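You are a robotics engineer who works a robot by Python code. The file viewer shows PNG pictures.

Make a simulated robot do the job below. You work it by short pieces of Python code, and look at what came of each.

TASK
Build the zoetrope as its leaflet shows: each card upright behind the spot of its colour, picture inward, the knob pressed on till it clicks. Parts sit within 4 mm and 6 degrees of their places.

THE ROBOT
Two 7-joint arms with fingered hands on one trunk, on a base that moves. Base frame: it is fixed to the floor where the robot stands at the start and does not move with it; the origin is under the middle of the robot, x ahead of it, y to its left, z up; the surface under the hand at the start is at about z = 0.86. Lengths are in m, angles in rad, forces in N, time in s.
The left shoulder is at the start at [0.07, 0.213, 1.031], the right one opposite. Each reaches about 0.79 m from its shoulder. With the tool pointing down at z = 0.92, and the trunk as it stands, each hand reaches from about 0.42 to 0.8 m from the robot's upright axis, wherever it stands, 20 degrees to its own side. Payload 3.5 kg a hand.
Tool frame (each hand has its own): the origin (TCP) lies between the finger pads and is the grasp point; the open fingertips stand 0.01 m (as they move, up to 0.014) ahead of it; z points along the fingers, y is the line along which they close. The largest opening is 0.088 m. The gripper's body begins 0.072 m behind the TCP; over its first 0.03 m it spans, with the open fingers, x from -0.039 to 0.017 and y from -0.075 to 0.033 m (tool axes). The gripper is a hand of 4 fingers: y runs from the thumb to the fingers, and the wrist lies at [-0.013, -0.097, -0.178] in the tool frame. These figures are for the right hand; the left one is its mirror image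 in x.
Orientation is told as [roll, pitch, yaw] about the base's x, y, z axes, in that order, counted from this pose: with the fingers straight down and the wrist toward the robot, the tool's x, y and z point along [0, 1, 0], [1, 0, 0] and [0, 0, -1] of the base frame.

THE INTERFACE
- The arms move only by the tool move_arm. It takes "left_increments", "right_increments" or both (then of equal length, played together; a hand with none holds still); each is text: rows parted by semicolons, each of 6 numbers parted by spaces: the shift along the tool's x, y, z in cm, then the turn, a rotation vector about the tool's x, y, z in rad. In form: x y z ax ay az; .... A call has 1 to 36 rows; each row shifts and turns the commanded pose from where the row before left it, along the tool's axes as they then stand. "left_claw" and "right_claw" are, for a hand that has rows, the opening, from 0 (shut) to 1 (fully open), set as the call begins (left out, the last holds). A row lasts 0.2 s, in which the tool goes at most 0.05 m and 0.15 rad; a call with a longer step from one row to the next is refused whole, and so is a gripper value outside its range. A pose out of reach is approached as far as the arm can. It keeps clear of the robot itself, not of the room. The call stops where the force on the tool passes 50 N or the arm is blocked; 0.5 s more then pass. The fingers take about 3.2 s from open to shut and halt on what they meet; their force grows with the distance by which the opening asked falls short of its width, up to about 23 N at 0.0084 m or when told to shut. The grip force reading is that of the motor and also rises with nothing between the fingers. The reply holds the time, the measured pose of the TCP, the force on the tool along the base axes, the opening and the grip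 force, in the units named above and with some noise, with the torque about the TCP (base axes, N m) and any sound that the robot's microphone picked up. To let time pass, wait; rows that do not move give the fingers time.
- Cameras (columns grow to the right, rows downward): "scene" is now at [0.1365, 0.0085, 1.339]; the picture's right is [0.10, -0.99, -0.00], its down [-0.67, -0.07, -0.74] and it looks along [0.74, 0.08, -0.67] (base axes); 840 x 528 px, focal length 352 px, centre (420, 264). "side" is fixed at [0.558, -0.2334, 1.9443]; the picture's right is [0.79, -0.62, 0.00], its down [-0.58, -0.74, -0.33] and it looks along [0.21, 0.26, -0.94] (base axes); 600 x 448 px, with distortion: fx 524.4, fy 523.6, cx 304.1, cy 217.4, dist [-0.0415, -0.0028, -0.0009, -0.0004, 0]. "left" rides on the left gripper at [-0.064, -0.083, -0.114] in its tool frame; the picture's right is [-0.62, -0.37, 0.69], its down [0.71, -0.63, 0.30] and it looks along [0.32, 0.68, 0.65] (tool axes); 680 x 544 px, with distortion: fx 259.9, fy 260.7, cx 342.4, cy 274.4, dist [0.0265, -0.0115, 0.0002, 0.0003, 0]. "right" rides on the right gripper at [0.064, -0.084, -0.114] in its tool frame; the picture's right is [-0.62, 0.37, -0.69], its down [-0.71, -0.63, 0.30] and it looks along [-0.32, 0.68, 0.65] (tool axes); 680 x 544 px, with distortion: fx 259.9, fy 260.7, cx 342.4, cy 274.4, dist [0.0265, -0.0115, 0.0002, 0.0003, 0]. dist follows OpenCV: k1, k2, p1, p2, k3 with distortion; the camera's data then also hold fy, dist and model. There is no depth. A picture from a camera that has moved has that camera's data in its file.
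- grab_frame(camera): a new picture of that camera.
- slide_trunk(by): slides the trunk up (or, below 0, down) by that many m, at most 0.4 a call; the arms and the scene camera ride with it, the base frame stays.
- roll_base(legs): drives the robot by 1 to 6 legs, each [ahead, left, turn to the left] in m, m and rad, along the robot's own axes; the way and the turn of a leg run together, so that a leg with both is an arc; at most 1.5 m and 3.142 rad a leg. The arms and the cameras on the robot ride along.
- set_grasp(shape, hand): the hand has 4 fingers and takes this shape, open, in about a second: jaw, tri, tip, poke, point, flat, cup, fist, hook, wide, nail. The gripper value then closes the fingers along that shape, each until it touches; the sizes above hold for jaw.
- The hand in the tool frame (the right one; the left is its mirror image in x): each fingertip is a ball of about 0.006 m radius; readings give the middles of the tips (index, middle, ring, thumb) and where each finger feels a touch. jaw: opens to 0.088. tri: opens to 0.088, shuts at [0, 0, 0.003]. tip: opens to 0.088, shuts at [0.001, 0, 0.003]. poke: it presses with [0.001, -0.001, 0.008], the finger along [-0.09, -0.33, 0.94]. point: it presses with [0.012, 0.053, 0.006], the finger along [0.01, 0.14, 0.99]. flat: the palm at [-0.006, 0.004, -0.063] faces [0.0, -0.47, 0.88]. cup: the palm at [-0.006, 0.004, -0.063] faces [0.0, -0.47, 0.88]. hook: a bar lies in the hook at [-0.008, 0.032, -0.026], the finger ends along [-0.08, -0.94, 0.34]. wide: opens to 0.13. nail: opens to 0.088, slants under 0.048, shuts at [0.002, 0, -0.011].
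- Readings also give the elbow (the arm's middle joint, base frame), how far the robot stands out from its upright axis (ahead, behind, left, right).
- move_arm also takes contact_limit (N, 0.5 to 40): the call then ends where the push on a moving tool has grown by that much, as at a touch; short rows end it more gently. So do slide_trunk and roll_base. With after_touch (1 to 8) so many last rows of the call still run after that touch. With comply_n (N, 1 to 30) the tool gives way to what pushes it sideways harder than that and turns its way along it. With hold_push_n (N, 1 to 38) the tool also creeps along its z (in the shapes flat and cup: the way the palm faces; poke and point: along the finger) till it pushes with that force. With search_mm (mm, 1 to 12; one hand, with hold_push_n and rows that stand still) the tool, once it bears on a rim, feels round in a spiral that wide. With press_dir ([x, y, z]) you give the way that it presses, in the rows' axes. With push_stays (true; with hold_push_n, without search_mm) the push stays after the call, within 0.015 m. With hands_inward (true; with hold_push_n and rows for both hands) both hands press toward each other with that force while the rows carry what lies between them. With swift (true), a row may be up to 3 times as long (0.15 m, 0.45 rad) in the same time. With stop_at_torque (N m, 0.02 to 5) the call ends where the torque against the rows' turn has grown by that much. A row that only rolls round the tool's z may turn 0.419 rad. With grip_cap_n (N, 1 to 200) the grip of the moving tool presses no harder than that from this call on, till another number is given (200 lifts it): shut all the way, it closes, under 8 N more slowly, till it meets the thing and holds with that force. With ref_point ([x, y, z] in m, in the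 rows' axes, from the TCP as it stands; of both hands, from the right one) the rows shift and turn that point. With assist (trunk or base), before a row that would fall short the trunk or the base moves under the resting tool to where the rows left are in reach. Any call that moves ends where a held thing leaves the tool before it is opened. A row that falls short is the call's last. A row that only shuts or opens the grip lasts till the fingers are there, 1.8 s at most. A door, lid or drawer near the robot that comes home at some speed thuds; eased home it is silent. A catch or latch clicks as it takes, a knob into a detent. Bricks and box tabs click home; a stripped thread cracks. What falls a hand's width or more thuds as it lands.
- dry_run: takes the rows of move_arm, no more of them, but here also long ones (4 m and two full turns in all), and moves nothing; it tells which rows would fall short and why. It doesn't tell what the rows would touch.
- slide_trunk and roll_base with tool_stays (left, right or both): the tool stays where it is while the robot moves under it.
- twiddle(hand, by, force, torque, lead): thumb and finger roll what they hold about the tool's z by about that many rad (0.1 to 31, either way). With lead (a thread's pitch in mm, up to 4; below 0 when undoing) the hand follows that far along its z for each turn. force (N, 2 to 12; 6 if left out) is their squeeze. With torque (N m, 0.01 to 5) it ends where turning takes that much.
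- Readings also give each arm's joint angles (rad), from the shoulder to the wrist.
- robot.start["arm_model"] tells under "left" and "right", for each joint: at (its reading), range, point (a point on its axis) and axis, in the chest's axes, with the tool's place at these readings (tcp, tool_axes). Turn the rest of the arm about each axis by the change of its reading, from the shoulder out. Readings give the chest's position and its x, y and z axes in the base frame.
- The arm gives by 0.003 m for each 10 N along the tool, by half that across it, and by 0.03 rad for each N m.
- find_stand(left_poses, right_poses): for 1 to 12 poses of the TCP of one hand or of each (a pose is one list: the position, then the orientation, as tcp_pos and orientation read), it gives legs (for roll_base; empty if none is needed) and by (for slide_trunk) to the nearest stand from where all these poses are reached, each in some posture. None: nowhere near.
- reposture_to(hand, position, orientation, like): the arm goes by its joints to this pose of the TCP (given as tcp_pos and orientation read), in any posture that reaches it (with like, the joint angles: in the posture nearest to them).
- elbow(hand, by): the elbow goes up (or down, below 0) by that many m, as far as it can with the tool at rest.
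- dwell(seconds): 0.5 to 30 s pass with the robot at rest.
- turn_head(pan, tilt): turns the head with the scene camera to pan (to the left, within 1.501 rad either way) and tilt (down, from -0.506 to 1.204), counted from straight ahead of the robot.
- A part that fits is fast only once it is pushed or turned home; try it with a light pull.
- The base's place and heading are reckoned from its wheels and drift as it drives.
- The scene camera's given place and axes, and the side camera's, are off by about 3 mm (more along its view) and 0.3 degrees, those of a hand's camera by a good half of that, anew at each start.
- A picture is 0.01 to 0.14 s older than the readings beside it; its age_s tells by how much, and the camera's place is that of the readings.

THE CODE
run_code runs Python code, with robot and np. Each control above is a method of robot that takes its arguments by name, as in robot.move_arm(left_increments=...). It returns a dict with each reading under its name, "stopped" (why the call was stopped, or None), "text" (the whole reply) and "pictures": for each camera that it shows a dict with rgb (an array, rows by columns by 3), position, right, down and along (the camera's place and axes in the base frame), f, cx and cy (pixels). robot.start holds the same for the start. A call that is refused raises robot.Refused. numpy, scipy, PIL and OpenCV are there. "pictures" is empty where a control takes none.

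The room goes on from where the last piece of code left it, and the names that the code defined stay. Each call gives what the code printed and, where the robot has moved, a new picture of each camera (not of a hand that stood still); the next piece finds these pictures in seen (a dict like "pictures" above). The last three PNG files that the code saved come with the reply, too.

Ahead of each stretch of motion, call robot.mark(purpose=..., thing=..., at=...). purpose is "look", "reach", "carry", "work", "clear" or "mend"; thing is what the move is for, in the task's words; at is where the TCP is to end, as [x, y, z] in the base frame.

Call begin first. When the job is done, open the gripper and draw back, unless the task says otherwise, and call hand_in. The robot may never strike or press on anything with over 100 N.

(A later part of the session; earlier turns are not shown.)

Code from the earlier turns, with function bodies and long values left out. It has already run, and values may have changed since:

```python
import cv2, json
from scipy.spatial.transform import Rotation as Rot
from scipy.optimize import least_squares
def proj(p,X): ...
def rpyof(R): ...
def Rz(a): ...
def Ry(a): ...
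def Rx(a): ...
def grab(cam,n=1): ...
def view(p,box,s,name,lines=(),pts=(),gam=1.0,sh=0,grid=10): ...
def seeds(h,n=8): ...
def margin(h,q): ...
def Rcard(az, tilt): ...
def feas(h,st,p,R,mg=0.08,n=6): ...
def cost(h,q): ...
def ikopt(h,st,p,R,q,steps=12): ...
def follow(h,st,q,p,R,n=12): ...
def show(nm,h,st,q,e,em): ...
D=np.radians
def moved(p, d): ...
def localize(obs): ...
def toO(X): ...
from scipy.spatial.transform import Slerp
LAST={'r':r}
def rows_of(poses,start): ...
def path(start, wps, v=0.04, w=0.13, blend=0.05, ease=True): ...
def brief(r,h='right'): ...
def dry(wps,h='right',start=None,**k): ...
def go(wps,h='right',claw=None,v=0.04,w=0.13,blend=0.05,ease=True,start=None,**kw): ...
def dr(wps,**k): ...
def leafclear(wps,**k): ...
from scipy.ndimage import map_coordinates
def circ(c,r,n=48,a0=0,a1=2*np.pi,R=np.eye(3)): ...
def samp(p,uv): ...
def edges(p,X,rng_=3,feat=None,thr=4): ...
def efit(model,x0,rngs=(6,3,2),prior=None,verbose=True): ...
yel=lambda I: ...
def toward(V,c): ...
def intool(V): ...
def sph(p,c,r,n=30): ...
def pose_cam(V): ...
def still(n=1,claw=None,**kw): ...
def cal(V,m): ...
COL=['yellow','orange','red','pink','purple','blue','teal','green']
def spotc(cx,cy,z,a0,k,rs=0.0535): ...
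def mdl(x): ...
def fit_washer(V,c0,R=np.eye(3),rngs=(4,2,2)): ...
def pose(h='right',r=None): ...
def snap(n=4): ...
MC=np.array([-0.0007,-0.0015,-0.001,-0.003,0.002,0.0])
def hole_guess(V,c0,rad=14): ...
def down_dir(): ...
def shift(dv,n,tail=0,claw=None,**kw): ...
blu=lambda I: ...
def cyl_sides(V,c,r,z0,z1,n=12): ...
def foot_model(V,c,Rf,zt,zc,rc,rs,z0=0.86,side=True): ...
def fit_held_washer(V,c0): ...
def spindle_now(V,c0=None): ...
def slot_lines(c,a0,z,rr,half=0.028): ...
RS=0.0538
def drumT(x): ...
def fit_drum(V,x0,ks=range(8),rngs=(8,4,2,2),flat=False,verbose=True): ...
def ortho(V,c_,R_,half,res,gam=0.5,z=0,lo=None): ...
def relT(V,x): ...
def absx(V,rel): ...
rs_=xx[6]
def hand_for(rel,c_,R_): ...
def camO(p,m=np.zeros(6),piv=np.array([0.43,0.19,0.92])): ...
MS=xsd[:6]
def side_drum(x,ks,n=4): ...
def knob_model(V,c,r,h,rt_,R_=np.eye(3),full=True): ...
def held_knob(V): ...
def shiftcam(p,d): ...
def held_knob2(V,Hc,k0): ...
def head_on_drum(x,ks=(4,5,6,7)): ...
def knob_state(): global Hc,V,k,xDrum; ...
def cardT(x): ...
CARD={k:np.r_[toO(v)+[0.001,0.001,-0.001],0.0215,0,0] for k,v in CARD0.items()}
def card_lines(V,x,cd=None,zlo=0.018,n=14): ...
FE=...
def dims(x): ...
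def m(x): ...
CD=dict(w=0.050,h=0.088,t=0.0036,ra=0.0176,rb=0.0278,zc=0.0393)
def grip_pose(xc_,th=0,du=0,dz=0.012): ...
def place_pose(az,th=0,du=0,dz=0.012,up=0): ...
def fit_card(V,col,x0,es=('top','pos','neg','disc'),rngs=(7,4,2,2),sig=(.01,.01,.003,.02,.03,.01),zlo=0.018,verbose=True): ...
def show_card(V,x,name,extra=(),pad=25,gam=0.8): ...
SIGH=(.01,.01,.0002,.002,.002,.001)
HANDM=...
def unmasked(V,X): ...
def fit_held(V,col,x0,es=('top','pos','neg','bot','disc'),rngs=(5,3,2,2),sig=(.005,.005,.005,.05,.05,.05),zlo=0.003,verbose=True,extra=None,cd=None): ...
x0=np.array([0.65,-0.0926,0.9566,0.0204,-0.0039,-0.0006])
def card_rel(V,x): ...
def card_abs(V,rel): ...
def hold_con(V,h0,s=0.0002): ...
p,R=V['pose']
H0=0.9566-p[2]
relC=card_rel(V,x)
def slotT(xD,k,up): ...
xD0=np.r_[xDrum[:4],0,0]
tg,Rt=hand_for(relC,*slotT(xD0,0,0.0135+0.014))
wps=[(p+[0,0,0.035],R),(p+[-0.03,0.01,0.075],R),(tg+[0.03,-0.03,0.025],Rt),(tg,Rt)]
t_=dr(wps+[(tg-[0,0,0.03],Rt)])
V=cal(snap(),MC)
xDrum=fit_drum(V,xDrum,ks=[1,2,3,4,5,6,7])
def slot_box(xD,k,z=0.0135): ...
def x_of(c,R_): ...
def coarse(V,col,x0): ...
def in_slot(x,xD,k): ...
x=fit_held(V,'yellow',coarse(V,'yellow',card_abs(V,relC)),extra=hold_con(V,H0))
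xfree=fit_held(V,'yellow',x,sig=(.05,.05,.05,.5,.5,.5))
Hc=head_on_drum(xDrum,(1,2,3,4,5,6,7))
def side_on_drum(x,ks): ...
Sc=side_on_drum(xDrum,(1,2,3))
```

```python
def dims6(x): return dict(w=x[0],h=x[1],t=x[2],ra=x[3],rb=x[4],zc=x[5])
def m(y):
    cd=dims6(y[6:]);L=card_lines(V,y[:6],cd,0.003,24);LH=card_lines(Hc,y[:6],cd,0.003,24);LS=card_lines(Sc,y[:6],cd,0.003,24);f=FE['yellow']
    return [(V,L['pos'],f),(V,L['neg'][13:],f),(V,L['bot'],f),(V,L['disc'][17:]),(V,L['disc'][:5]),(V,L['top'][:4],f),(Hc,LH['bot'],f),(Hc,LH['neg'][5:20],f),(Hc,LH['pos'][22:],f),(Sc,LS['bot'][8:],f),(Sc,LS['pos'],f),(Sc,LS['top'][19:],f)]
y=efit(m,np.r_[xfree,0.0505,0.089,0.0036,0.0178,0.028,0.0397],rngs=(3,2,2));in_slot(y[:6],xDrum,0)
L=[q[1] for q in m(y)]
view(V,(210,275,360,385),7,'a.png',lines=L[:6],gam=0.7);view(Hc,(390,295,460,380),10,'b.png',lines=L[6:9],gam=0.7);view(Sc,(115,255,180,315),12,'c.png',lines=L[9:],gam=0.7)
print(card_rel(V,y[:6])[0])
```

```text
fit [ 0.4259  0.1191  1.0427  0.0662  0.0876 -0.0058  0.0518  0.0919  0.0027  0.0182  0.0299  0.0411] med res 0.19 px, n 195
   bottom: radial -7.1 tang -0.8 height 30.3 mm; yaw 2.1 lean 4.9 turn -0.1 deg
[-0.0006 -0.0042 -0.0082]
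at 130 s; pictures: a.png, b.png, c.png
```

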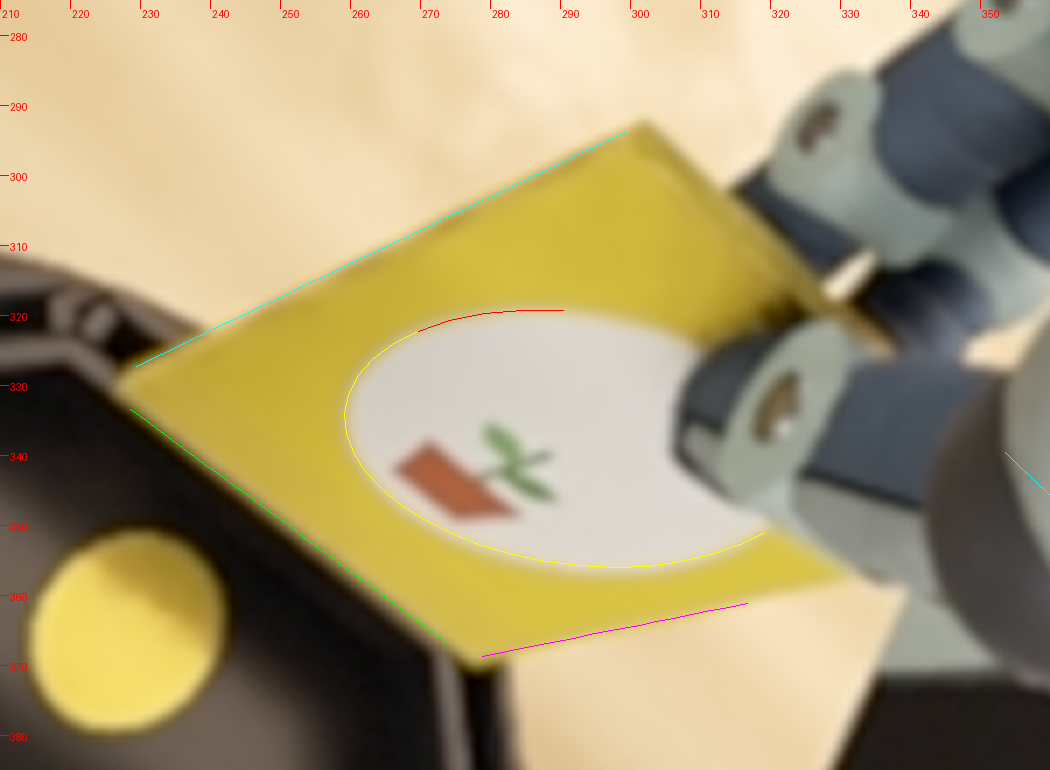

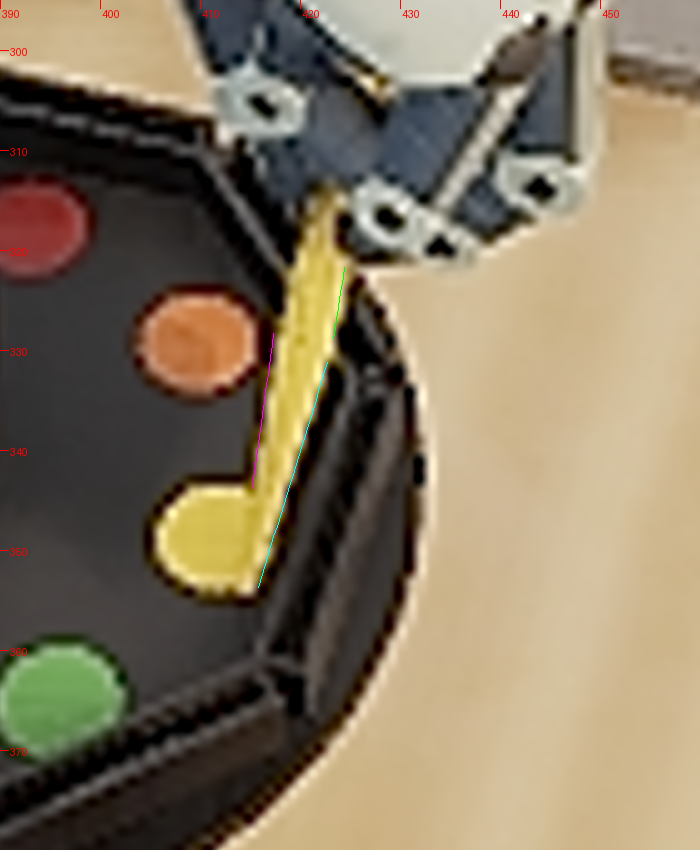

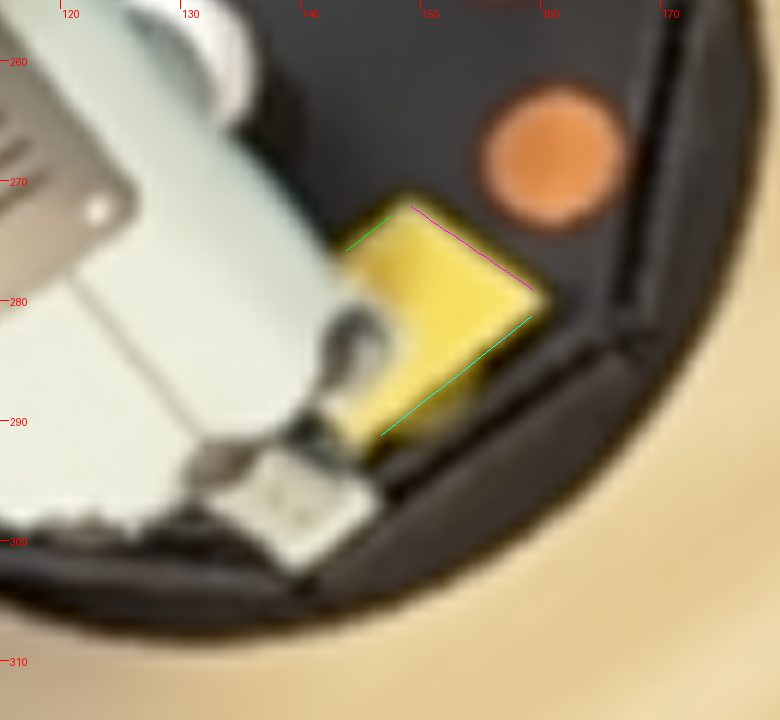

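```python
y=efit(m,y,rngs=(2,2),prior=lambda y:np.array([(y[7]-0.0905)/0.00005,(y[8]-0.003)/0.00005]));CD=dims6(y[6:]);x=y[:6];in_slot(x,xDrum,0)
def slotT(xD,k,up):
    c_,R_=drumT(np.r_[xD[:4],0,0]);Rk_=R_@Rz(k*np.pi/4);return c_+Rk_@[0.074,0,CD['h']+up],Rk_@Rz(np.pi/2)
relC=card_rel(V,x);H0=(x[:3]-V['pose'][0])@cardT(x)[1][:,2];print(H0)
tg,Rt=hand_for(relC,*slotT(xDrum,0,0.0135+0.004))
go([(tg,Rt)],v=0.004,w=0.03)
def measure(col,k,rel,ks,fixed=True,ksH=None,ksS=None,big=False):
    global xDrum,V,Hc,Sc
    V=cal(snap(),MC);xDrum=fit_drum(V,xDrum,ks=ks);x=card_abs(V,rel)
    if big: x=coarse(V,col,x)
    x=fit_held(V,col,x,extra=hold_con(V,H0));b_,e=in_slot(x,xDrum,k)
    xfree=fit_held(V,col,x,sig=(.05,.05,.05,.5,.5,.5),rngs=(2,2),verbose=False);in_slot(xfree,xDrum,k)
    show_card(V,x,'a.png',extra=[slot_box(xDrum,k)],gam=0.6)
    if ksH:
        Hc=head_on_drum(xDrum,ksH);L=list(card_lines(Hc,x,None,0).values())[:4]+[slot_box(xDrum,k)];u=proj(Hc,np.vstack(L)).mean(0).astype(int);view(Hc,(u[0]-35,u[1]-40,u[0]+35,u[1]+40),10,'b.png',lines=L,gam=0.7)
    if ksS:
        Sc=side_on_drum(xDrum,ksS);L=list(card_lines(Sc,x,None,0).values())[:4]+[slot_box(xDrum,k)];u=proj(Sc,np.vstack(L)).mean(0).astype(int);view(Sc,(u[0]-30,u[1]-30,u[0]+30,u[1]+30),12,'c.png',lines=L,gam=0.7)
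    return x,b_,e
x,b_,e=measure('yellow',0,relC,[1,2,3,4,5,6,7],ksH=(1,2,3,4,5,6,7),ksS=(1,2,3))
```

```text
fit [ 0.426   0.1192  1.0418  0.0674  0.0885 -0.0051  0.0515  0.0905  0.003   0.0182  0.0298  0.0399] med res 0.18 px, n 197
   bottom: radial -7.4 tang -0.8 height 27.0 mm; yaw 2.1 lean 4.9 turn -0.1 deg
0.007151049383789928
stop: None | t 131.1 pos [0.428, 0.1145, 1.0252] ori [0.004, -0.044, -1.602] F [-0.7, 0.9, -0.5] gap 0.0004 grip 6.8 q [2.717, 0.073, -0.047, 2.058, 0.845, -1.187, 2.058]
    right_touch: [[0.0077, -0.0009, 0.0032], [-0.0086, -0.0002, 0.0029], -, [0.0002, -0.003, 0.001]]
    right joints allow a turn about the tool's z of: [1.222, -1.222]
    rows 5 err mm [ 0.7 -0.9 -0.5] deg [-0.31 -0.07  0.14]
fit [ 0.4247  0.1916  0.9247 -1.54   -0.0025 -0.0038] med res 0.09 px, n 124
card [ 0.4277  0.1189  1.0323  0.0313 -0.0025  0.0017] res 0.16 {'top': 2, 'pos': 30, 'neg': 20, 'bot': 24, 'disc': 27}
   bottom: radial -1.0 tang 0.7 height 16.8 mm; yaw 0.0 lean 0.0 turn 0.3 deg
   bottom: radial -0.4 tang 0.1 height 15.2 mm; yaw -0.4 lean 0.2 turn 0.3 deg
fit [ 0.0026 -0.0015] med res 0.12 px, n 108
fit [ 0.0016 -0.0013] med res 0.06 px, n 48
at 131 s; pictures: scene, right, side, a.png, b.png, c.png
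```

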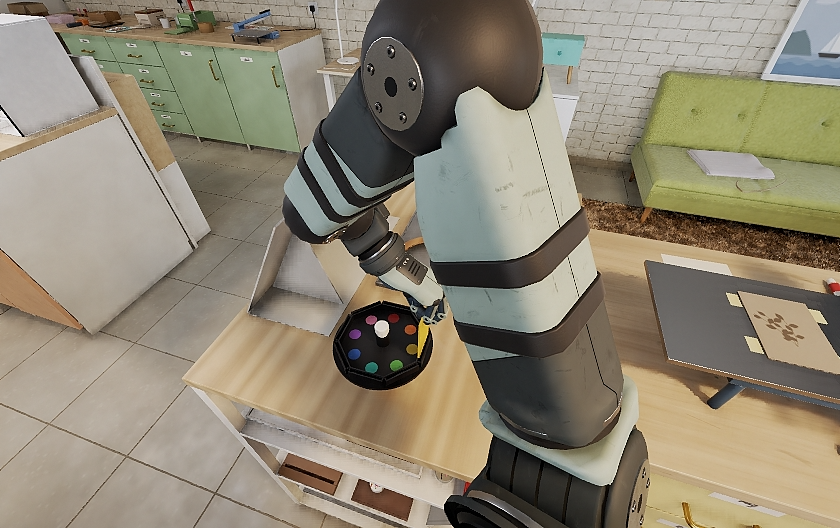

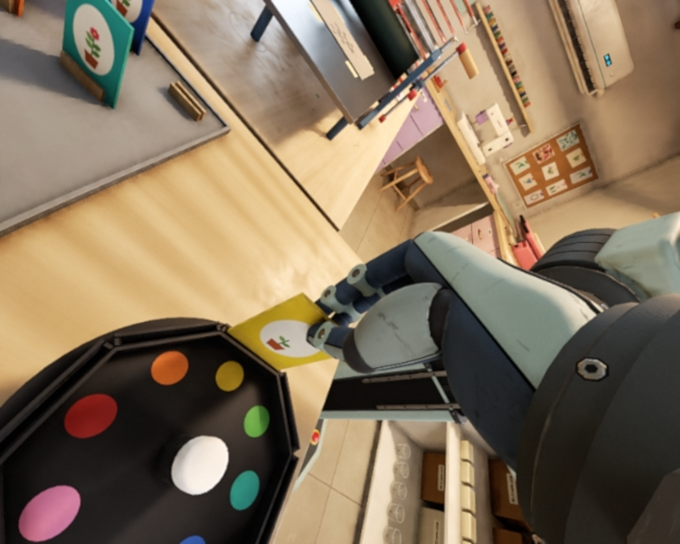

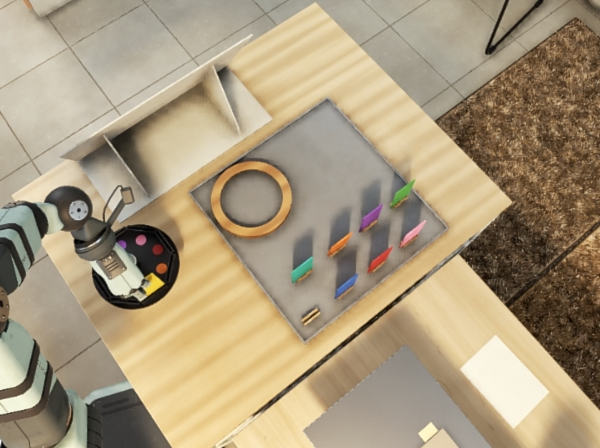

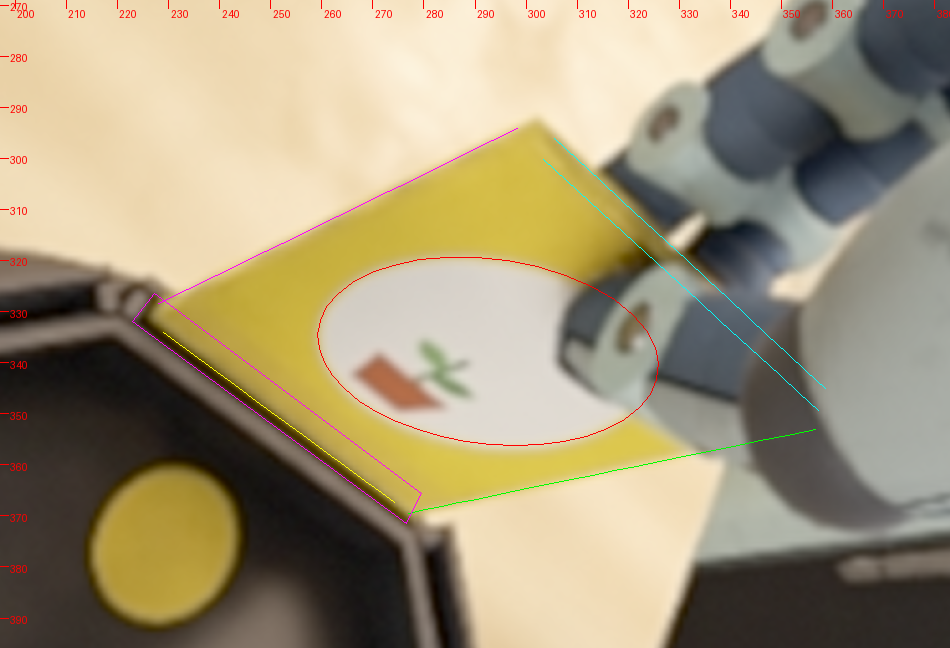

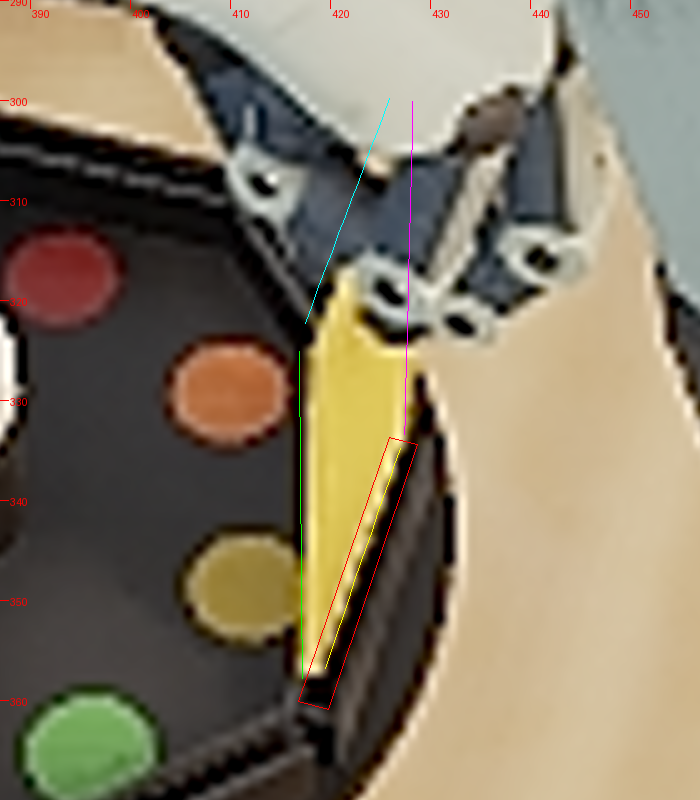

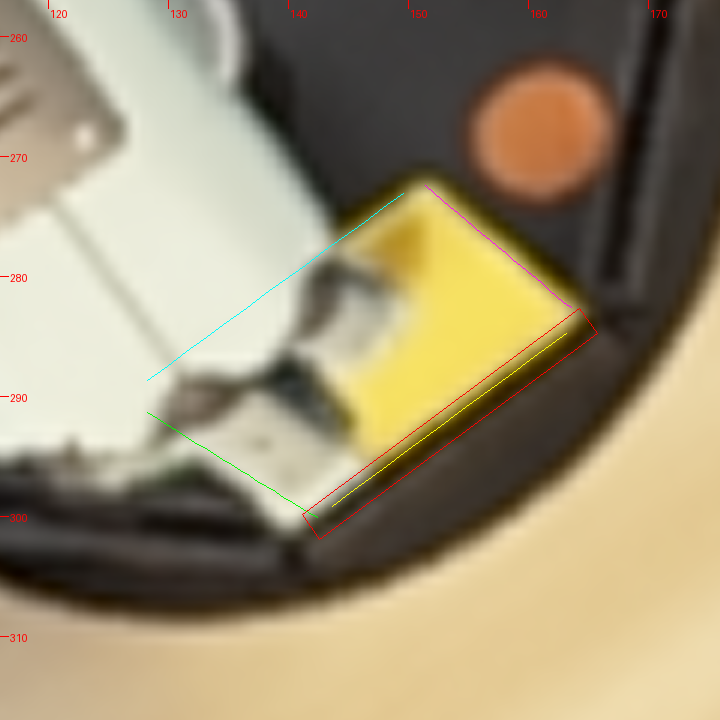

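```python
def insert(k,b_,depth=None,lim=2.0):
    p,R=pose();o3=-Rz(xDrum[3]+k*np.pi/4)@[b_[0],b_[1],0];depth=b_[2]+0.001 if depth is None else depth
    return go([(p+o3+[0,0,-0.0005],R),(p+o3+[0,0,-depth],R)],v=0.002,ease=False,blend=0.0003,contact_limit=lim)
relC=card_rel(V,x)
insert(0,b_*[1,0.8,1])
x,b_,e=measure('yellow',0,relC,[1,2,3,6,7],ksH=(1,2,3,4,5,6,7),ksS=(1,2,3))
```

```text
stop: None | t 133.3 pos [0.4254, 0.1141, 1.0072] ori [0.002, -0.04, -1.603] F [-0.5, -0.8, -0.5] gap 0.0004 grip 7.1 q [2.688, 0.115, -0.023, 2.082, 0.827, -1.131, 2.117]
    right_touch: [[0.0072, -0.0012, 0.0027], [-0.008, 0.0006, 0.0032], -, [-0.0004, -0.0021, 0.0019]]
    right joints allow a turn about the tool's z of: [1.047, -1.222]
    rows 10 err mm [-2.1  0.7 -0.2] deg [ 0.23  0.11 -0.06]
fit [ 0.4233  0.1937  0.9251 -1.5412  0.0015 -0.0041] med res 0.09 px, n 112
card [ 0.4258  0.1201  1.014   0.0058 -0.0594  0.0396] res 0.24 {'top': 1, 'pos': 30, 'neg': 18, 'bot': 24, 'disc': 21}
   bottom: radial 4.9 tang -3.4 height -1.2 mm; yaw -1.4 lean -3.5 turn 2.5 deg
   bottom: radial 4.3 tang -3.0 height 0.3 mm; yaw -1.0 lean -3.5 turn 2.5 deg
fit [0.0014 0.0009] med res 0.10 px, n 111
fit [0.0002 0.0009] med res 0.06 px, n 48
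at 133 s; pictures: scene, right, side, a.png, b.png, c.png
```

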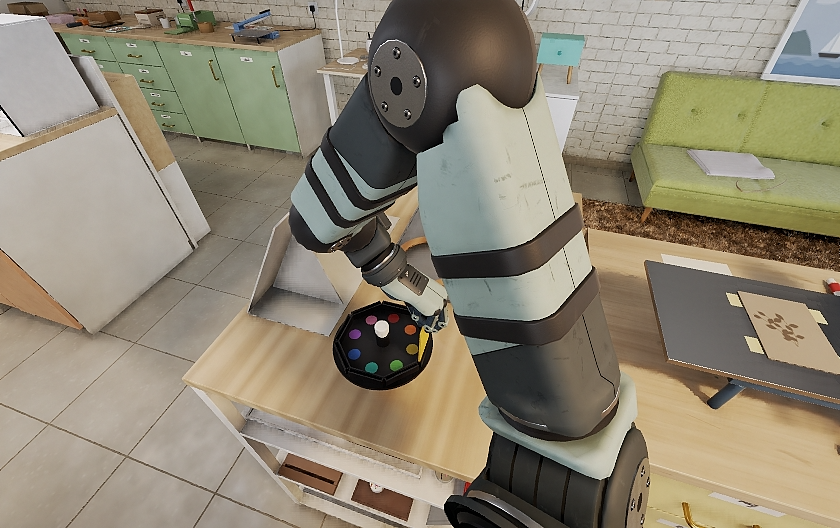

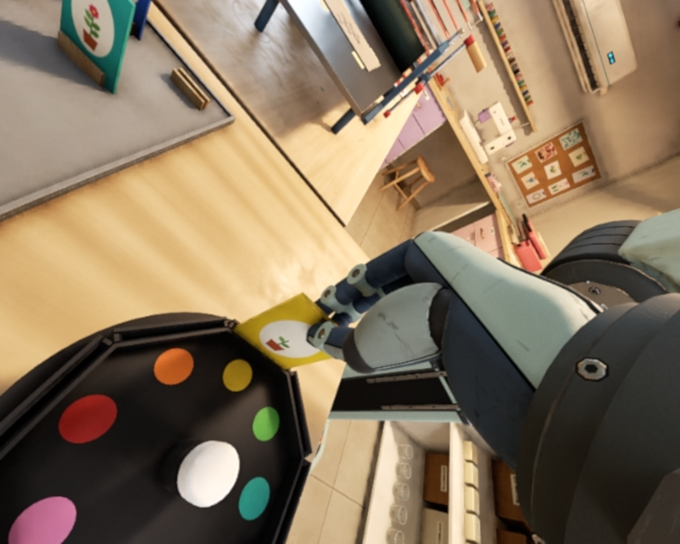

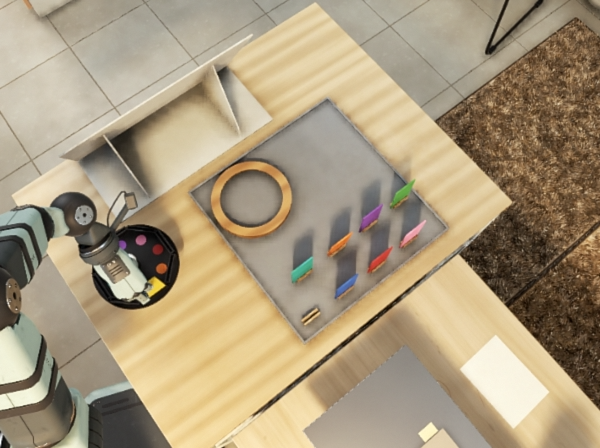

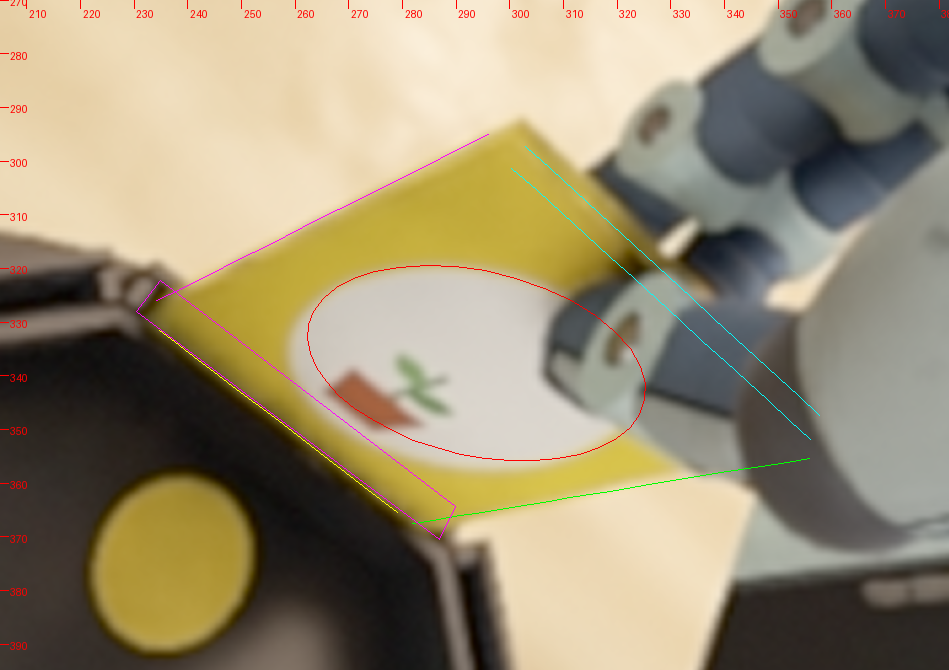

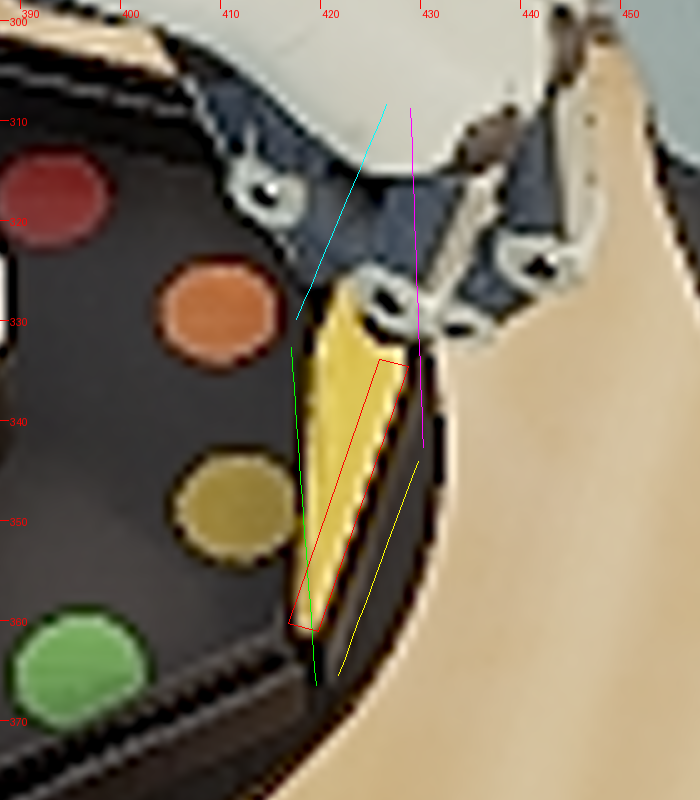

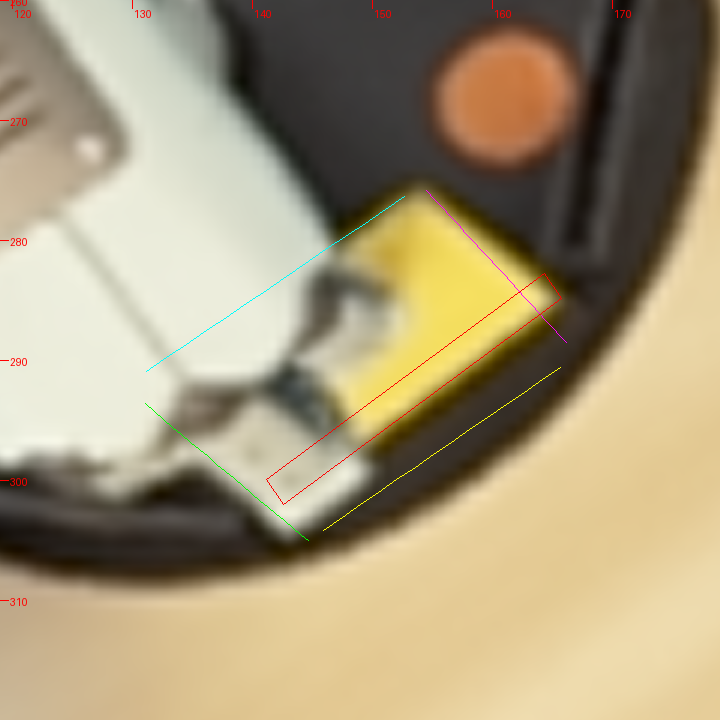

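```python
x=fit_held(V,'yellow',card_abs(V,relC),('top','pos','neg','disc'),zlo=0.018,extra=hold_con(V,H0));in_slot(x,xDrum,0)
def grip_pose(xc_,th=0,du=0,dz=0.012):
    Rg=Rcard(xc_[3]-np.pi/2,D(th))@Rx(-0.04);return xc_[:3]+Rz(xc_[3])@[du,0,-dz]-Rg@[-0.0006,-0.0042,0.003],Rg
print(rpyof(grip_pose(CARD['orange'])[1]))
def release(col,claw=0.24):
    p,R=pose();robot.mark(purpose='clear',thing=col+' card',at=(p+[0,0,0.035]).tolist());up=100*R.T@[0,0,1.]
    r=robot.move_arm(right_increments='; '.join('%.4f %.4f %.4f 0 0 0'%tuple(up*s) for s in (0,0,0,0.001,0.005,0.012,0.018)),right_claw=claw);LAST['r']=r;brief(r)
def placed(V,k,verbose=True):
    col=COL[k];x0=x_of(*slotT(xDrum,k,-0.0005))
    x=fit_held(V,col,x0,('top','pos','neg','disc'),zlo=0.018,sig=(.005,.005,.002,.03,.05,.03),verbose=False);print(col,end='');in_slot(x,xDrum,k);return x
def reach_card(col,th=0,du=0,mid=None):
    g,Rg=grip_pose(CARD[col],th,du);p,R=pose()
    Rm=Slerp([0,1],Rot.from_matrix([R,Rg]))(0.5).as_matrix() if mid is None else mid
    wps=[(np.r_[(p[:2]+g[:2])/2,1.045],Rm),(g+[-0.012,0.004,0.06],Rg),(g+[0,0,0.032],Rg)]
    t_=dr(wps+[(g,Rg)]);print(t_,leafclear(wps));assert t_.startswith('every')
    robot.mark(purpose='reach',thing=col+' card',at=g.tolist());go(wps,claw=0.28,v=0.035)
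    V=cal(snap(),MC);x=fit_card(V,col,CARD[col],('top','pos','disc'),sig=SIGH);print((x-CARD[col])*1e3);show_card(V,x,'a.png');return x
assert abs(rpyof(grip_pose(CARD['orange'])[1])[1]+0.04)<0.002
release('yellow');V=cal(snap(),MC);xDrum=fit_drum(V,xDrum,ks=[1,2,3,6,7]);x=placed(V,0);show_card(V,x,'b.png',gam=0.6)
for k_ in CARD: CARD[k_][:3]+=[-0.001,-0.001,-0.0003]
xg=reach_card('orange')
```

```text
card [0.4253 0.1182 1.0144 0.0418 0.0172 0.0017] res 0.16 {'top': 2, 'pos': 30, 'neg': 17, 'disc': 28}
   bottom: radial -0.1 tang -0.4 height -1.0 mm; yaw 0.7 lean 0.9 turn 0.3 deg
[ 0.     -0.04   -1.5493]
stop: None | t 136.2 pos [0.4253, 0.1139, 1.0432] ori [0.002, -0.04, -1.603] F [0.2, 0.1, 0.9] gap 0.0211 grip 0.0 q [2.754, 0.035, -0.07, 2.047, 0.866, -1.237, 1.995]
    right joints allow a turn about the tool's z of: [1.222, -1.222]
fit [ 0.4233  0.1924  0.9244 -1.5414 -0.001  -0.0043] med res 0.08 px, n 120
yellow   bottom: radial 0.2 tang -0.6 height -4.8 mm; yaw 0.6 lean 2.0 turn 0.1 deg
every row is in reach 0.12658376233411348
stop: None | t 139.4 pos [0.7802, -0.0147, 0.9779] ori [0.002, -0.037, -1.552] F [-0.1, 0.2, 1.3] gap 0.0241 grip 0.2 q [1.972, 0.648, -0.799, 0.785, 0.562, -1.316, 1.309]
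    right joints allow a turn about the tool's z of: [0.349, -3.142]
    rows 13 err mm [ 1.7  0.2 -1.4] deg [ 0.17 -0.11 -0.15]
fit [ 0.7715 -0.016   0.9416  0.0215 -0.0757  0.    ] med res 0.55 px, n 40
[ -6.3132  -5.1582 -14.575    0.0183 -75.656    0.0041]
at 139 s; pictures: scene, right, side, b.png, a.png
```

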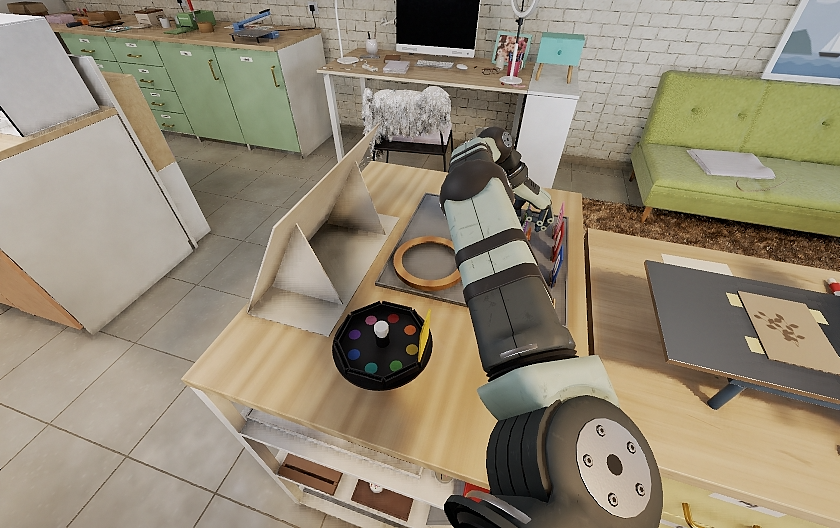

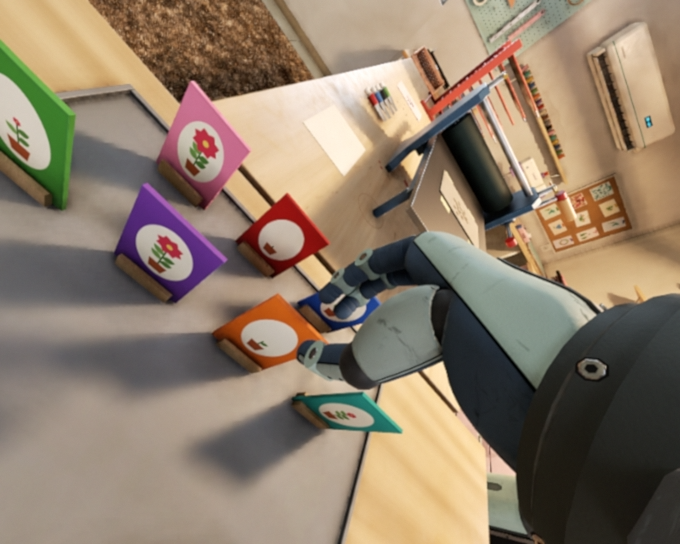

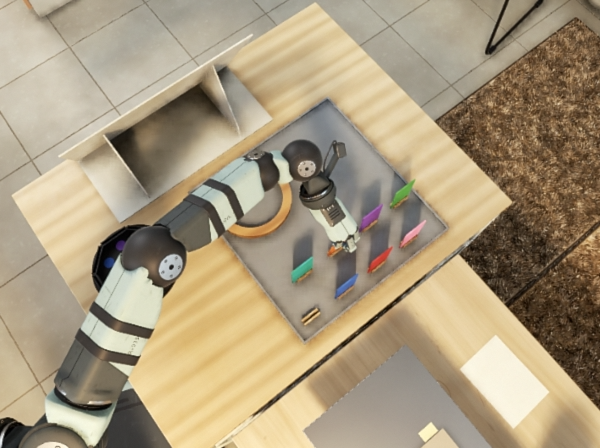

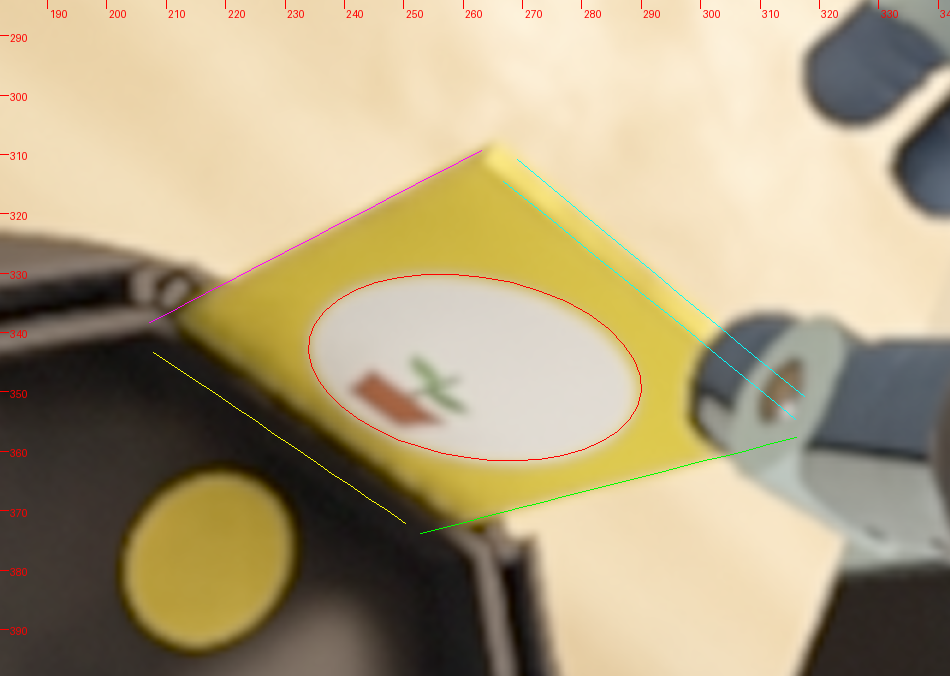

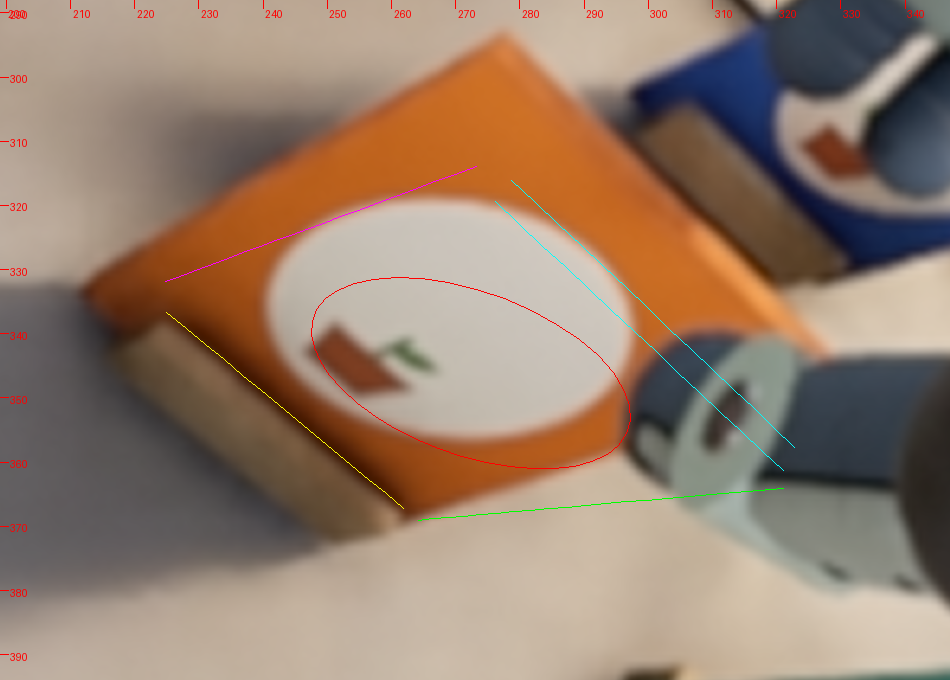

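```python
def coarse_holder(V,col,x0):
    c,R_=cardT(x0);piv=c-R_[:,2]*(CD['h']-0.005);a_=np.linspace(0,2*np.pi,36);w,h=CD['w']/2,CD['h']
    ell=lambda d:np.c_[(CD['ra']+d)*np.cos(a_),0*a_+.0015,-CD['zc']+(CD['rb']+d)*np.sin(a_)]
    def box(d): z=np.linspace(-0.006,-h+.015,12);u=np.linspace(-w+.004,w-.004,10);return np.vstack([np.c_[0*z+w+d,0*z,z],np.c_[0*z-w-d,0*z+.0015,z],np.c_[u,0*u-.0015,0*u+d]])
    Pin=np.vstack([ell(0.002),box(-0.002)]);Pout=np.vstack([ell(-0.002),box(0.003)]);best=(-1e9,None)
    F=cv2.GaussianBlur(FE[col](V['f32']/(V['f32'].sum(2,keepdims=True)+30)).astype(np.float32),(0,0),0.8);Pall=np.vstack([Pin,Pout]);n=len(Pin)
    for le in np.arange(-0.2,0.201,0.015):
        for du in np.arange(-0.012,0.0121,0.0015):
            for dy in np.arange(-0.006,0.0061,0.0015):
                Q=R_@Rx(le);c2=piv+Q[:,2]*(h-0.005)+R_[:,1]*dy+R_[:,0]*du;uv=proj(V,c2+Pall@Q.T);f_=map_coordinates(F,uv[:,::-1].T,order=1,mode='nearest');s=np.clip(f_[:n]-f_[n:],-0.1,0.1).sum()
                if s>best[0]:best=(s,x_of(c2,Q))
    return best[1]
HM_CLOSED=HANDM.copy();HM_OPEN=np.array([(314,292),(330,270),(680,200),(680,544),(350,392),(325,382),(296,365),(294,348),(302,337),(320,336),(340,338),(331,310)],np.float32)
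def find_card(V,col,es=('top','pos','neg','disc'),x0=None):
    global HANDM
    HANDM=HM_OPEN
    try:
        x=coarse_holder(V,col,np.r_[CARD[col][:3]-cardT(CARD[col])[1][:,2]*0.085+[0,0,0.085],0.0215,0,0]) if x0 is None else x0
        x=fit_held(V,col,x,es,zlo=0.015,sig=(.005,.005,.0001,.02,.05,.002),rngs=(4,2,2))
    finally: HANDM=HM_CLOSED
    return x
V=cal(snap(),MC);VO=V;F_={}
for col in ('orange','purple','pink','red','teal'):
    F_[col]=find_card(V,col);print(col,(F_[col]-CARD[col])*1e3)
F_['green']=find_card(V,'green',('top','neg','disc'));print((F_['green']-CARD['green'])*1e3)
view(V,(0,30,420,450),3,'a.png',lines=sum([list(card_lines(V,F_[k_],None,0).values())[:5] for k_ in F_],[]),grid=20)
```

```text
card [ 0.7824 -0.0188  0.9556  0.0374  0.0861 -0.001 ] res 0.16 {'top': 20, 'pos': 30, 'neg': 15, 'disc': 32}
orange [ 4.6188 -7.9527 -0.5688 15.9069 86.0696 -0.9946]
card [ 0.8686 -0.0098  0.9551  0.0137 -0.0039 -0.0028] res 0.15 {'top': 24, 'pos': 30, 'neg': 30, 'disc': 39}
purple [ 3.1143 -0.435  -0.0619 -7.8113 -3.95   -2.8088]
card [ 0.9149 -0.0877  0.9558  0.0122 -0.017  -0.0024] res 0.19 {'top': 24, 'pos': 30, 'neg': 30, 'disc': 38}
pink [  1.3663   0.0441  -0.0524  -9.2745 -16.9648  -2.3593]
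card [ 0.8263 -0.0891  0.956   0.0389 -0.0192 -0.0003] res 0.35 {'top': 24, 'pos': 30, 'neg': 30, 'disc': 40}
red [  2.0973   0.5157  -0.4577  17.3971 -19.153   -0.2668]
card [ 0.6906 -0.0108  0.9564  0.0482 -0.0071  0.0004] res 0.26 {'top': 15, 'pos': 25, 'neg': 30, 'disc': 39}
teal [ 1.4733  2.6153 -0.0286 26.6863 -7.1498  0.3831]
card [ 0.9577 -0.008   0.9552  0.0288 -0.0062 -0.0034] res 0.17 {'top': 16, 'neg': 30, 'disc': 22}
[ 2.632  -0.9158 -0.0276  7.3313 -6.2383 -3.4469]
at 139 s; pictures: a.png
```

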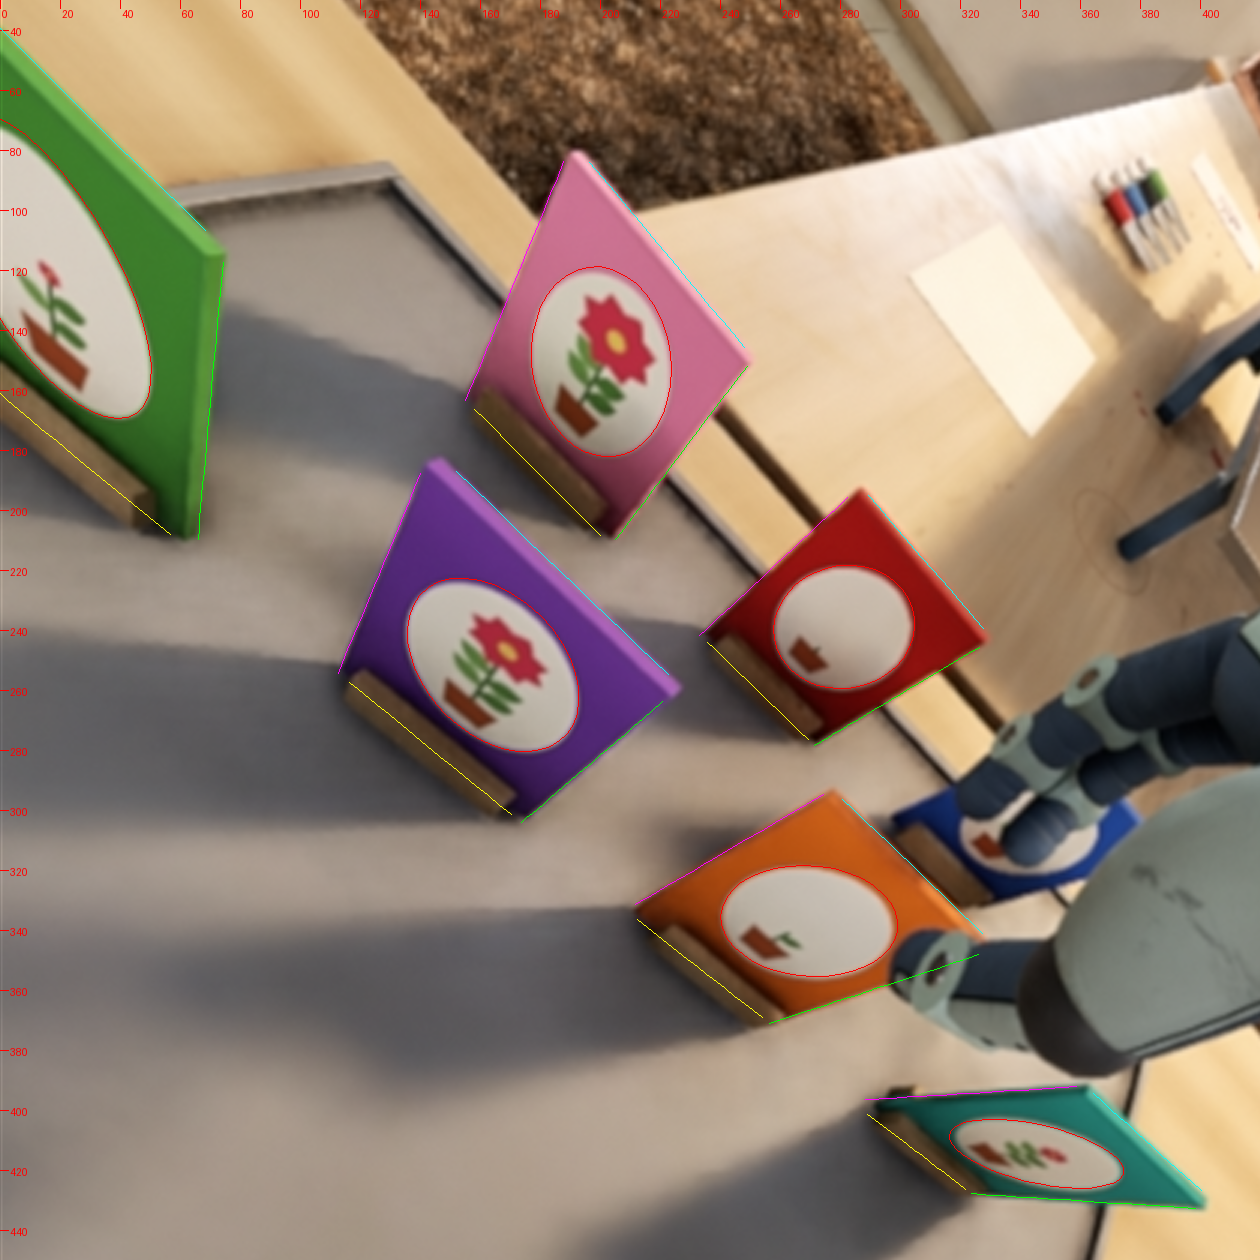

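```python
for k_ in F_: CARD[k_]=F_[k_] if k_=='orange' else np.r_[F_[k_][:2]-[0.001,0.0005],0.956,0.0215,0,0]
def grip_pose(xc_,th=0,du=0,dz=0.012):
    c,R_=cardT(xc_);Rg=R_@Rcard(-np.pi/2,D(th))@Rx(-0.04);return c+R_@[du,0,-dz]-Rg@[-0.0006,-0.0042,0.003],Rg
def pick(col,x,th=0,du=0,dz=0.012):
    global H0,relC,V
    g,Rg=grip_pose(x,th,du,dz);upv=cardT(x)[1][:,2];p,R=pose();assert np.linalg.norm((g-p)[:2])<0.012
    wps=[(g+upv*0.021,Rg),(g,Rg)];t_=dr(wps);assert t_.startswith('every'),t_
    go(wps,v=0.008,blend=0.005,claw=0.22)
    V=cal(snap(),MC);x=find_card(V,col,x0=x);p,R=V['pose'];c,R_=cardT(x);pin=p+R@[-0.0006,-0.0042,0.003];o=R_.T@(pin-c);print('pinch point on card',o*1e3)
    if abs(o[1])>0.003 or not(-0.017<o[2]<-0.008): show_card(V,x,'a.png');raise RuntimeError('off')
    H0=(c-p)@R_[:,2]-0.001
    r=still(2,claw=0.0,grip_cap_n=7);assert r['right_grasp_force']>3
    robot.mark(purpose='carry',thing=col+' card',at=hand_for(card_rel(V,x),*slotT(xDrum,COL.index(col),0))[0].tolist())
    relC=card_rel(V,x);go([(p+upv*0.035,R)],v=0.012)
    V=cal(snap(),MC);x=fit_held(V,col,coarse(V,col,card_abs(V,relC)),extra=hold_con(V,H0));relC=card_rel(V,x);print(relC[0]);show_card(V,x,'a.png');return x
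def carry(col,up=0.0135+0.014,zmid=1.06,via=None):
    k=COL.index(col);tg,Rt=hand_for(relC,*slotT(xDrum,k,up));p,R=pose();az=xDrum[3]+k*np.pi/4
    if via is None: via=tg+0.04*np.array([np.cos(az),np.sin(az),0])+[0,0,0.025]
    Rm=Slerp([0,1],Rot.from_matrix([R,Rt]))
    wps=[(np.r_[p[:2]+[-0.015,0.005],zmid],R),(np.r_[(p[:2]+via[:2])/2,max(zmid,via[2])],Rm(0.55).as_matrix()),(via,Rt),(tg,Rt)]
    t_=dr(wps+[(tg-[0,0,up],Rt)]);print(t_,leafclear(wps));assert t_.startswith('every')
    go(wps,v=0.035,blend=0.03)
x=pick('orange',F_['orange'])
assert np.abs(x[4]-F_['orange'][4])<0.2
carry('orange')
x,b_,e=measure('orange',1,relC,[0,1,2,3,4,7],big=True,ksH=(3,4,5,6,7),ksS=(0,6,7))
```

```text
stop: None | t 141.6 pos [0.7814, -0.0205, 0.9468] ori [-0.005, 0.047, -1.529] F [0.2, -0.9, 0.0] gap 0.0177 grip 0.1 q [2.016, 0.71, -0.709, 0.84, 0.555, -1.199, 1.307]
    right joints allow a turn about the tool's z of: [0.349, -2.967]
    rows 6 err mm [-1.8  1.5  0.4] deg [0.04 0.34 0.27]
card [ 0.7816 -0.0177  0.9556  0.0401  0.0902 -0.0009] res 0.22 {'top': 10, 'pos': 30, 'neg': 5, 'disc': 25}
pinch point on card [ -0.9711   0.472  -11.6649]
stop: None | t 143.3 pos [0.7813, -0.0206, 0.9467] ori [-0.006, 0.046, -1.529] F [1.4, 0.1, 0.0] gap 0.0 grip 7.0 q [2.016, 0.71, -0.71, 0.84, 0.555, -1.201, 1.307]
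    right_mean force: [0.06, 0.13, 0.08]
    right_touch: [[0.0093, 0.0005, 0.004], [-0.0065, -0.0003, 0.0022], -, [0.0001, -0.0032, 0.003]]
    right joints allow a turn about the tool's z of: [0.349, -2.967]
stop: None | t 144.7 pos [0.7822, -0.0243, 0.9823] ori [-0.006, 0.046, -1.527] F [0.2, 1.1, 0.2] gap 0.0 grip 7.1 q [2.084, 0.682, -0.789, 0.843, 0.565, -1.253, 1.257]
    right_touch: [[0.0071, -0.0012, 0.0032], [-0.008, 0.0013, 0.0023], -, [0.0001, -0.0034, 0.003]]
    right joints allow a turn about the tool's z of: [0.349, -2.967]
    rows 5 err mm [ 0.7 -0.8  0.6] deg [-0.06  0.05  0.12]
card [ 0.7817 -0.0214  0.9902  0.1591  0.1013 -0.0134] res 0.19 {'top': 2, 'pos': 30, 'neg': 18, 'bot': 24, 'disc': 28}
[-0.0004 -0.0032 -0.0077]
every row is in reach 0.09360523890453465
stop: None | t 148.6 pos [0.4808, 0.139, 1.0329] ori [-0.006, -0.06, -0.874] F [0.1, -0.5, 0.1] gap 0.0 grip 6.9 q [2.724, -0.175, -0.216, 2.126, 0.613, -0.812, 1.515]
    right_touch: [[0.0065, -0.0011, 0.0036], [-0.0073, 0.0019, 0.0025], -, [-0.0002, -0.0029, 0.0027]]
    right joints allow a turn about the tool's z of: [2.094, -5.236]
    rows 14 err mm [ 1.1 -0.1 -1.9] deg [-0.11 -0.21 -0.19]
fit [ 0.4229  0.1935  0.9257 -1.5395  0.0051 -0.0022] med res 0.09 px, n 135
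card [ 0.4785  0.1414  1.0403  0.8411 -0.0212 -0.0082] res 0.17 {'top': 2, 'pos': 30, 'neg': 17, 'bot': 24, 'disc': 27}
   bottom: radial 4.1 tang 1.0 height 24.3 mm; yaw 1.4 lean -1.3 turn -0.2 deg
   bottom: radial 4.6 tang 0.5 height 23.1 mm; yaw 1.1 lean -1.3 turn -0.1 deg
fit [0.0013 0.0009] med res 0.09 px, n 80
fit [0.0001 0.0004] med res 0.09 px, n 36
at 149 s; pictures: scene, right, side, a.png, b.png, c.png
```

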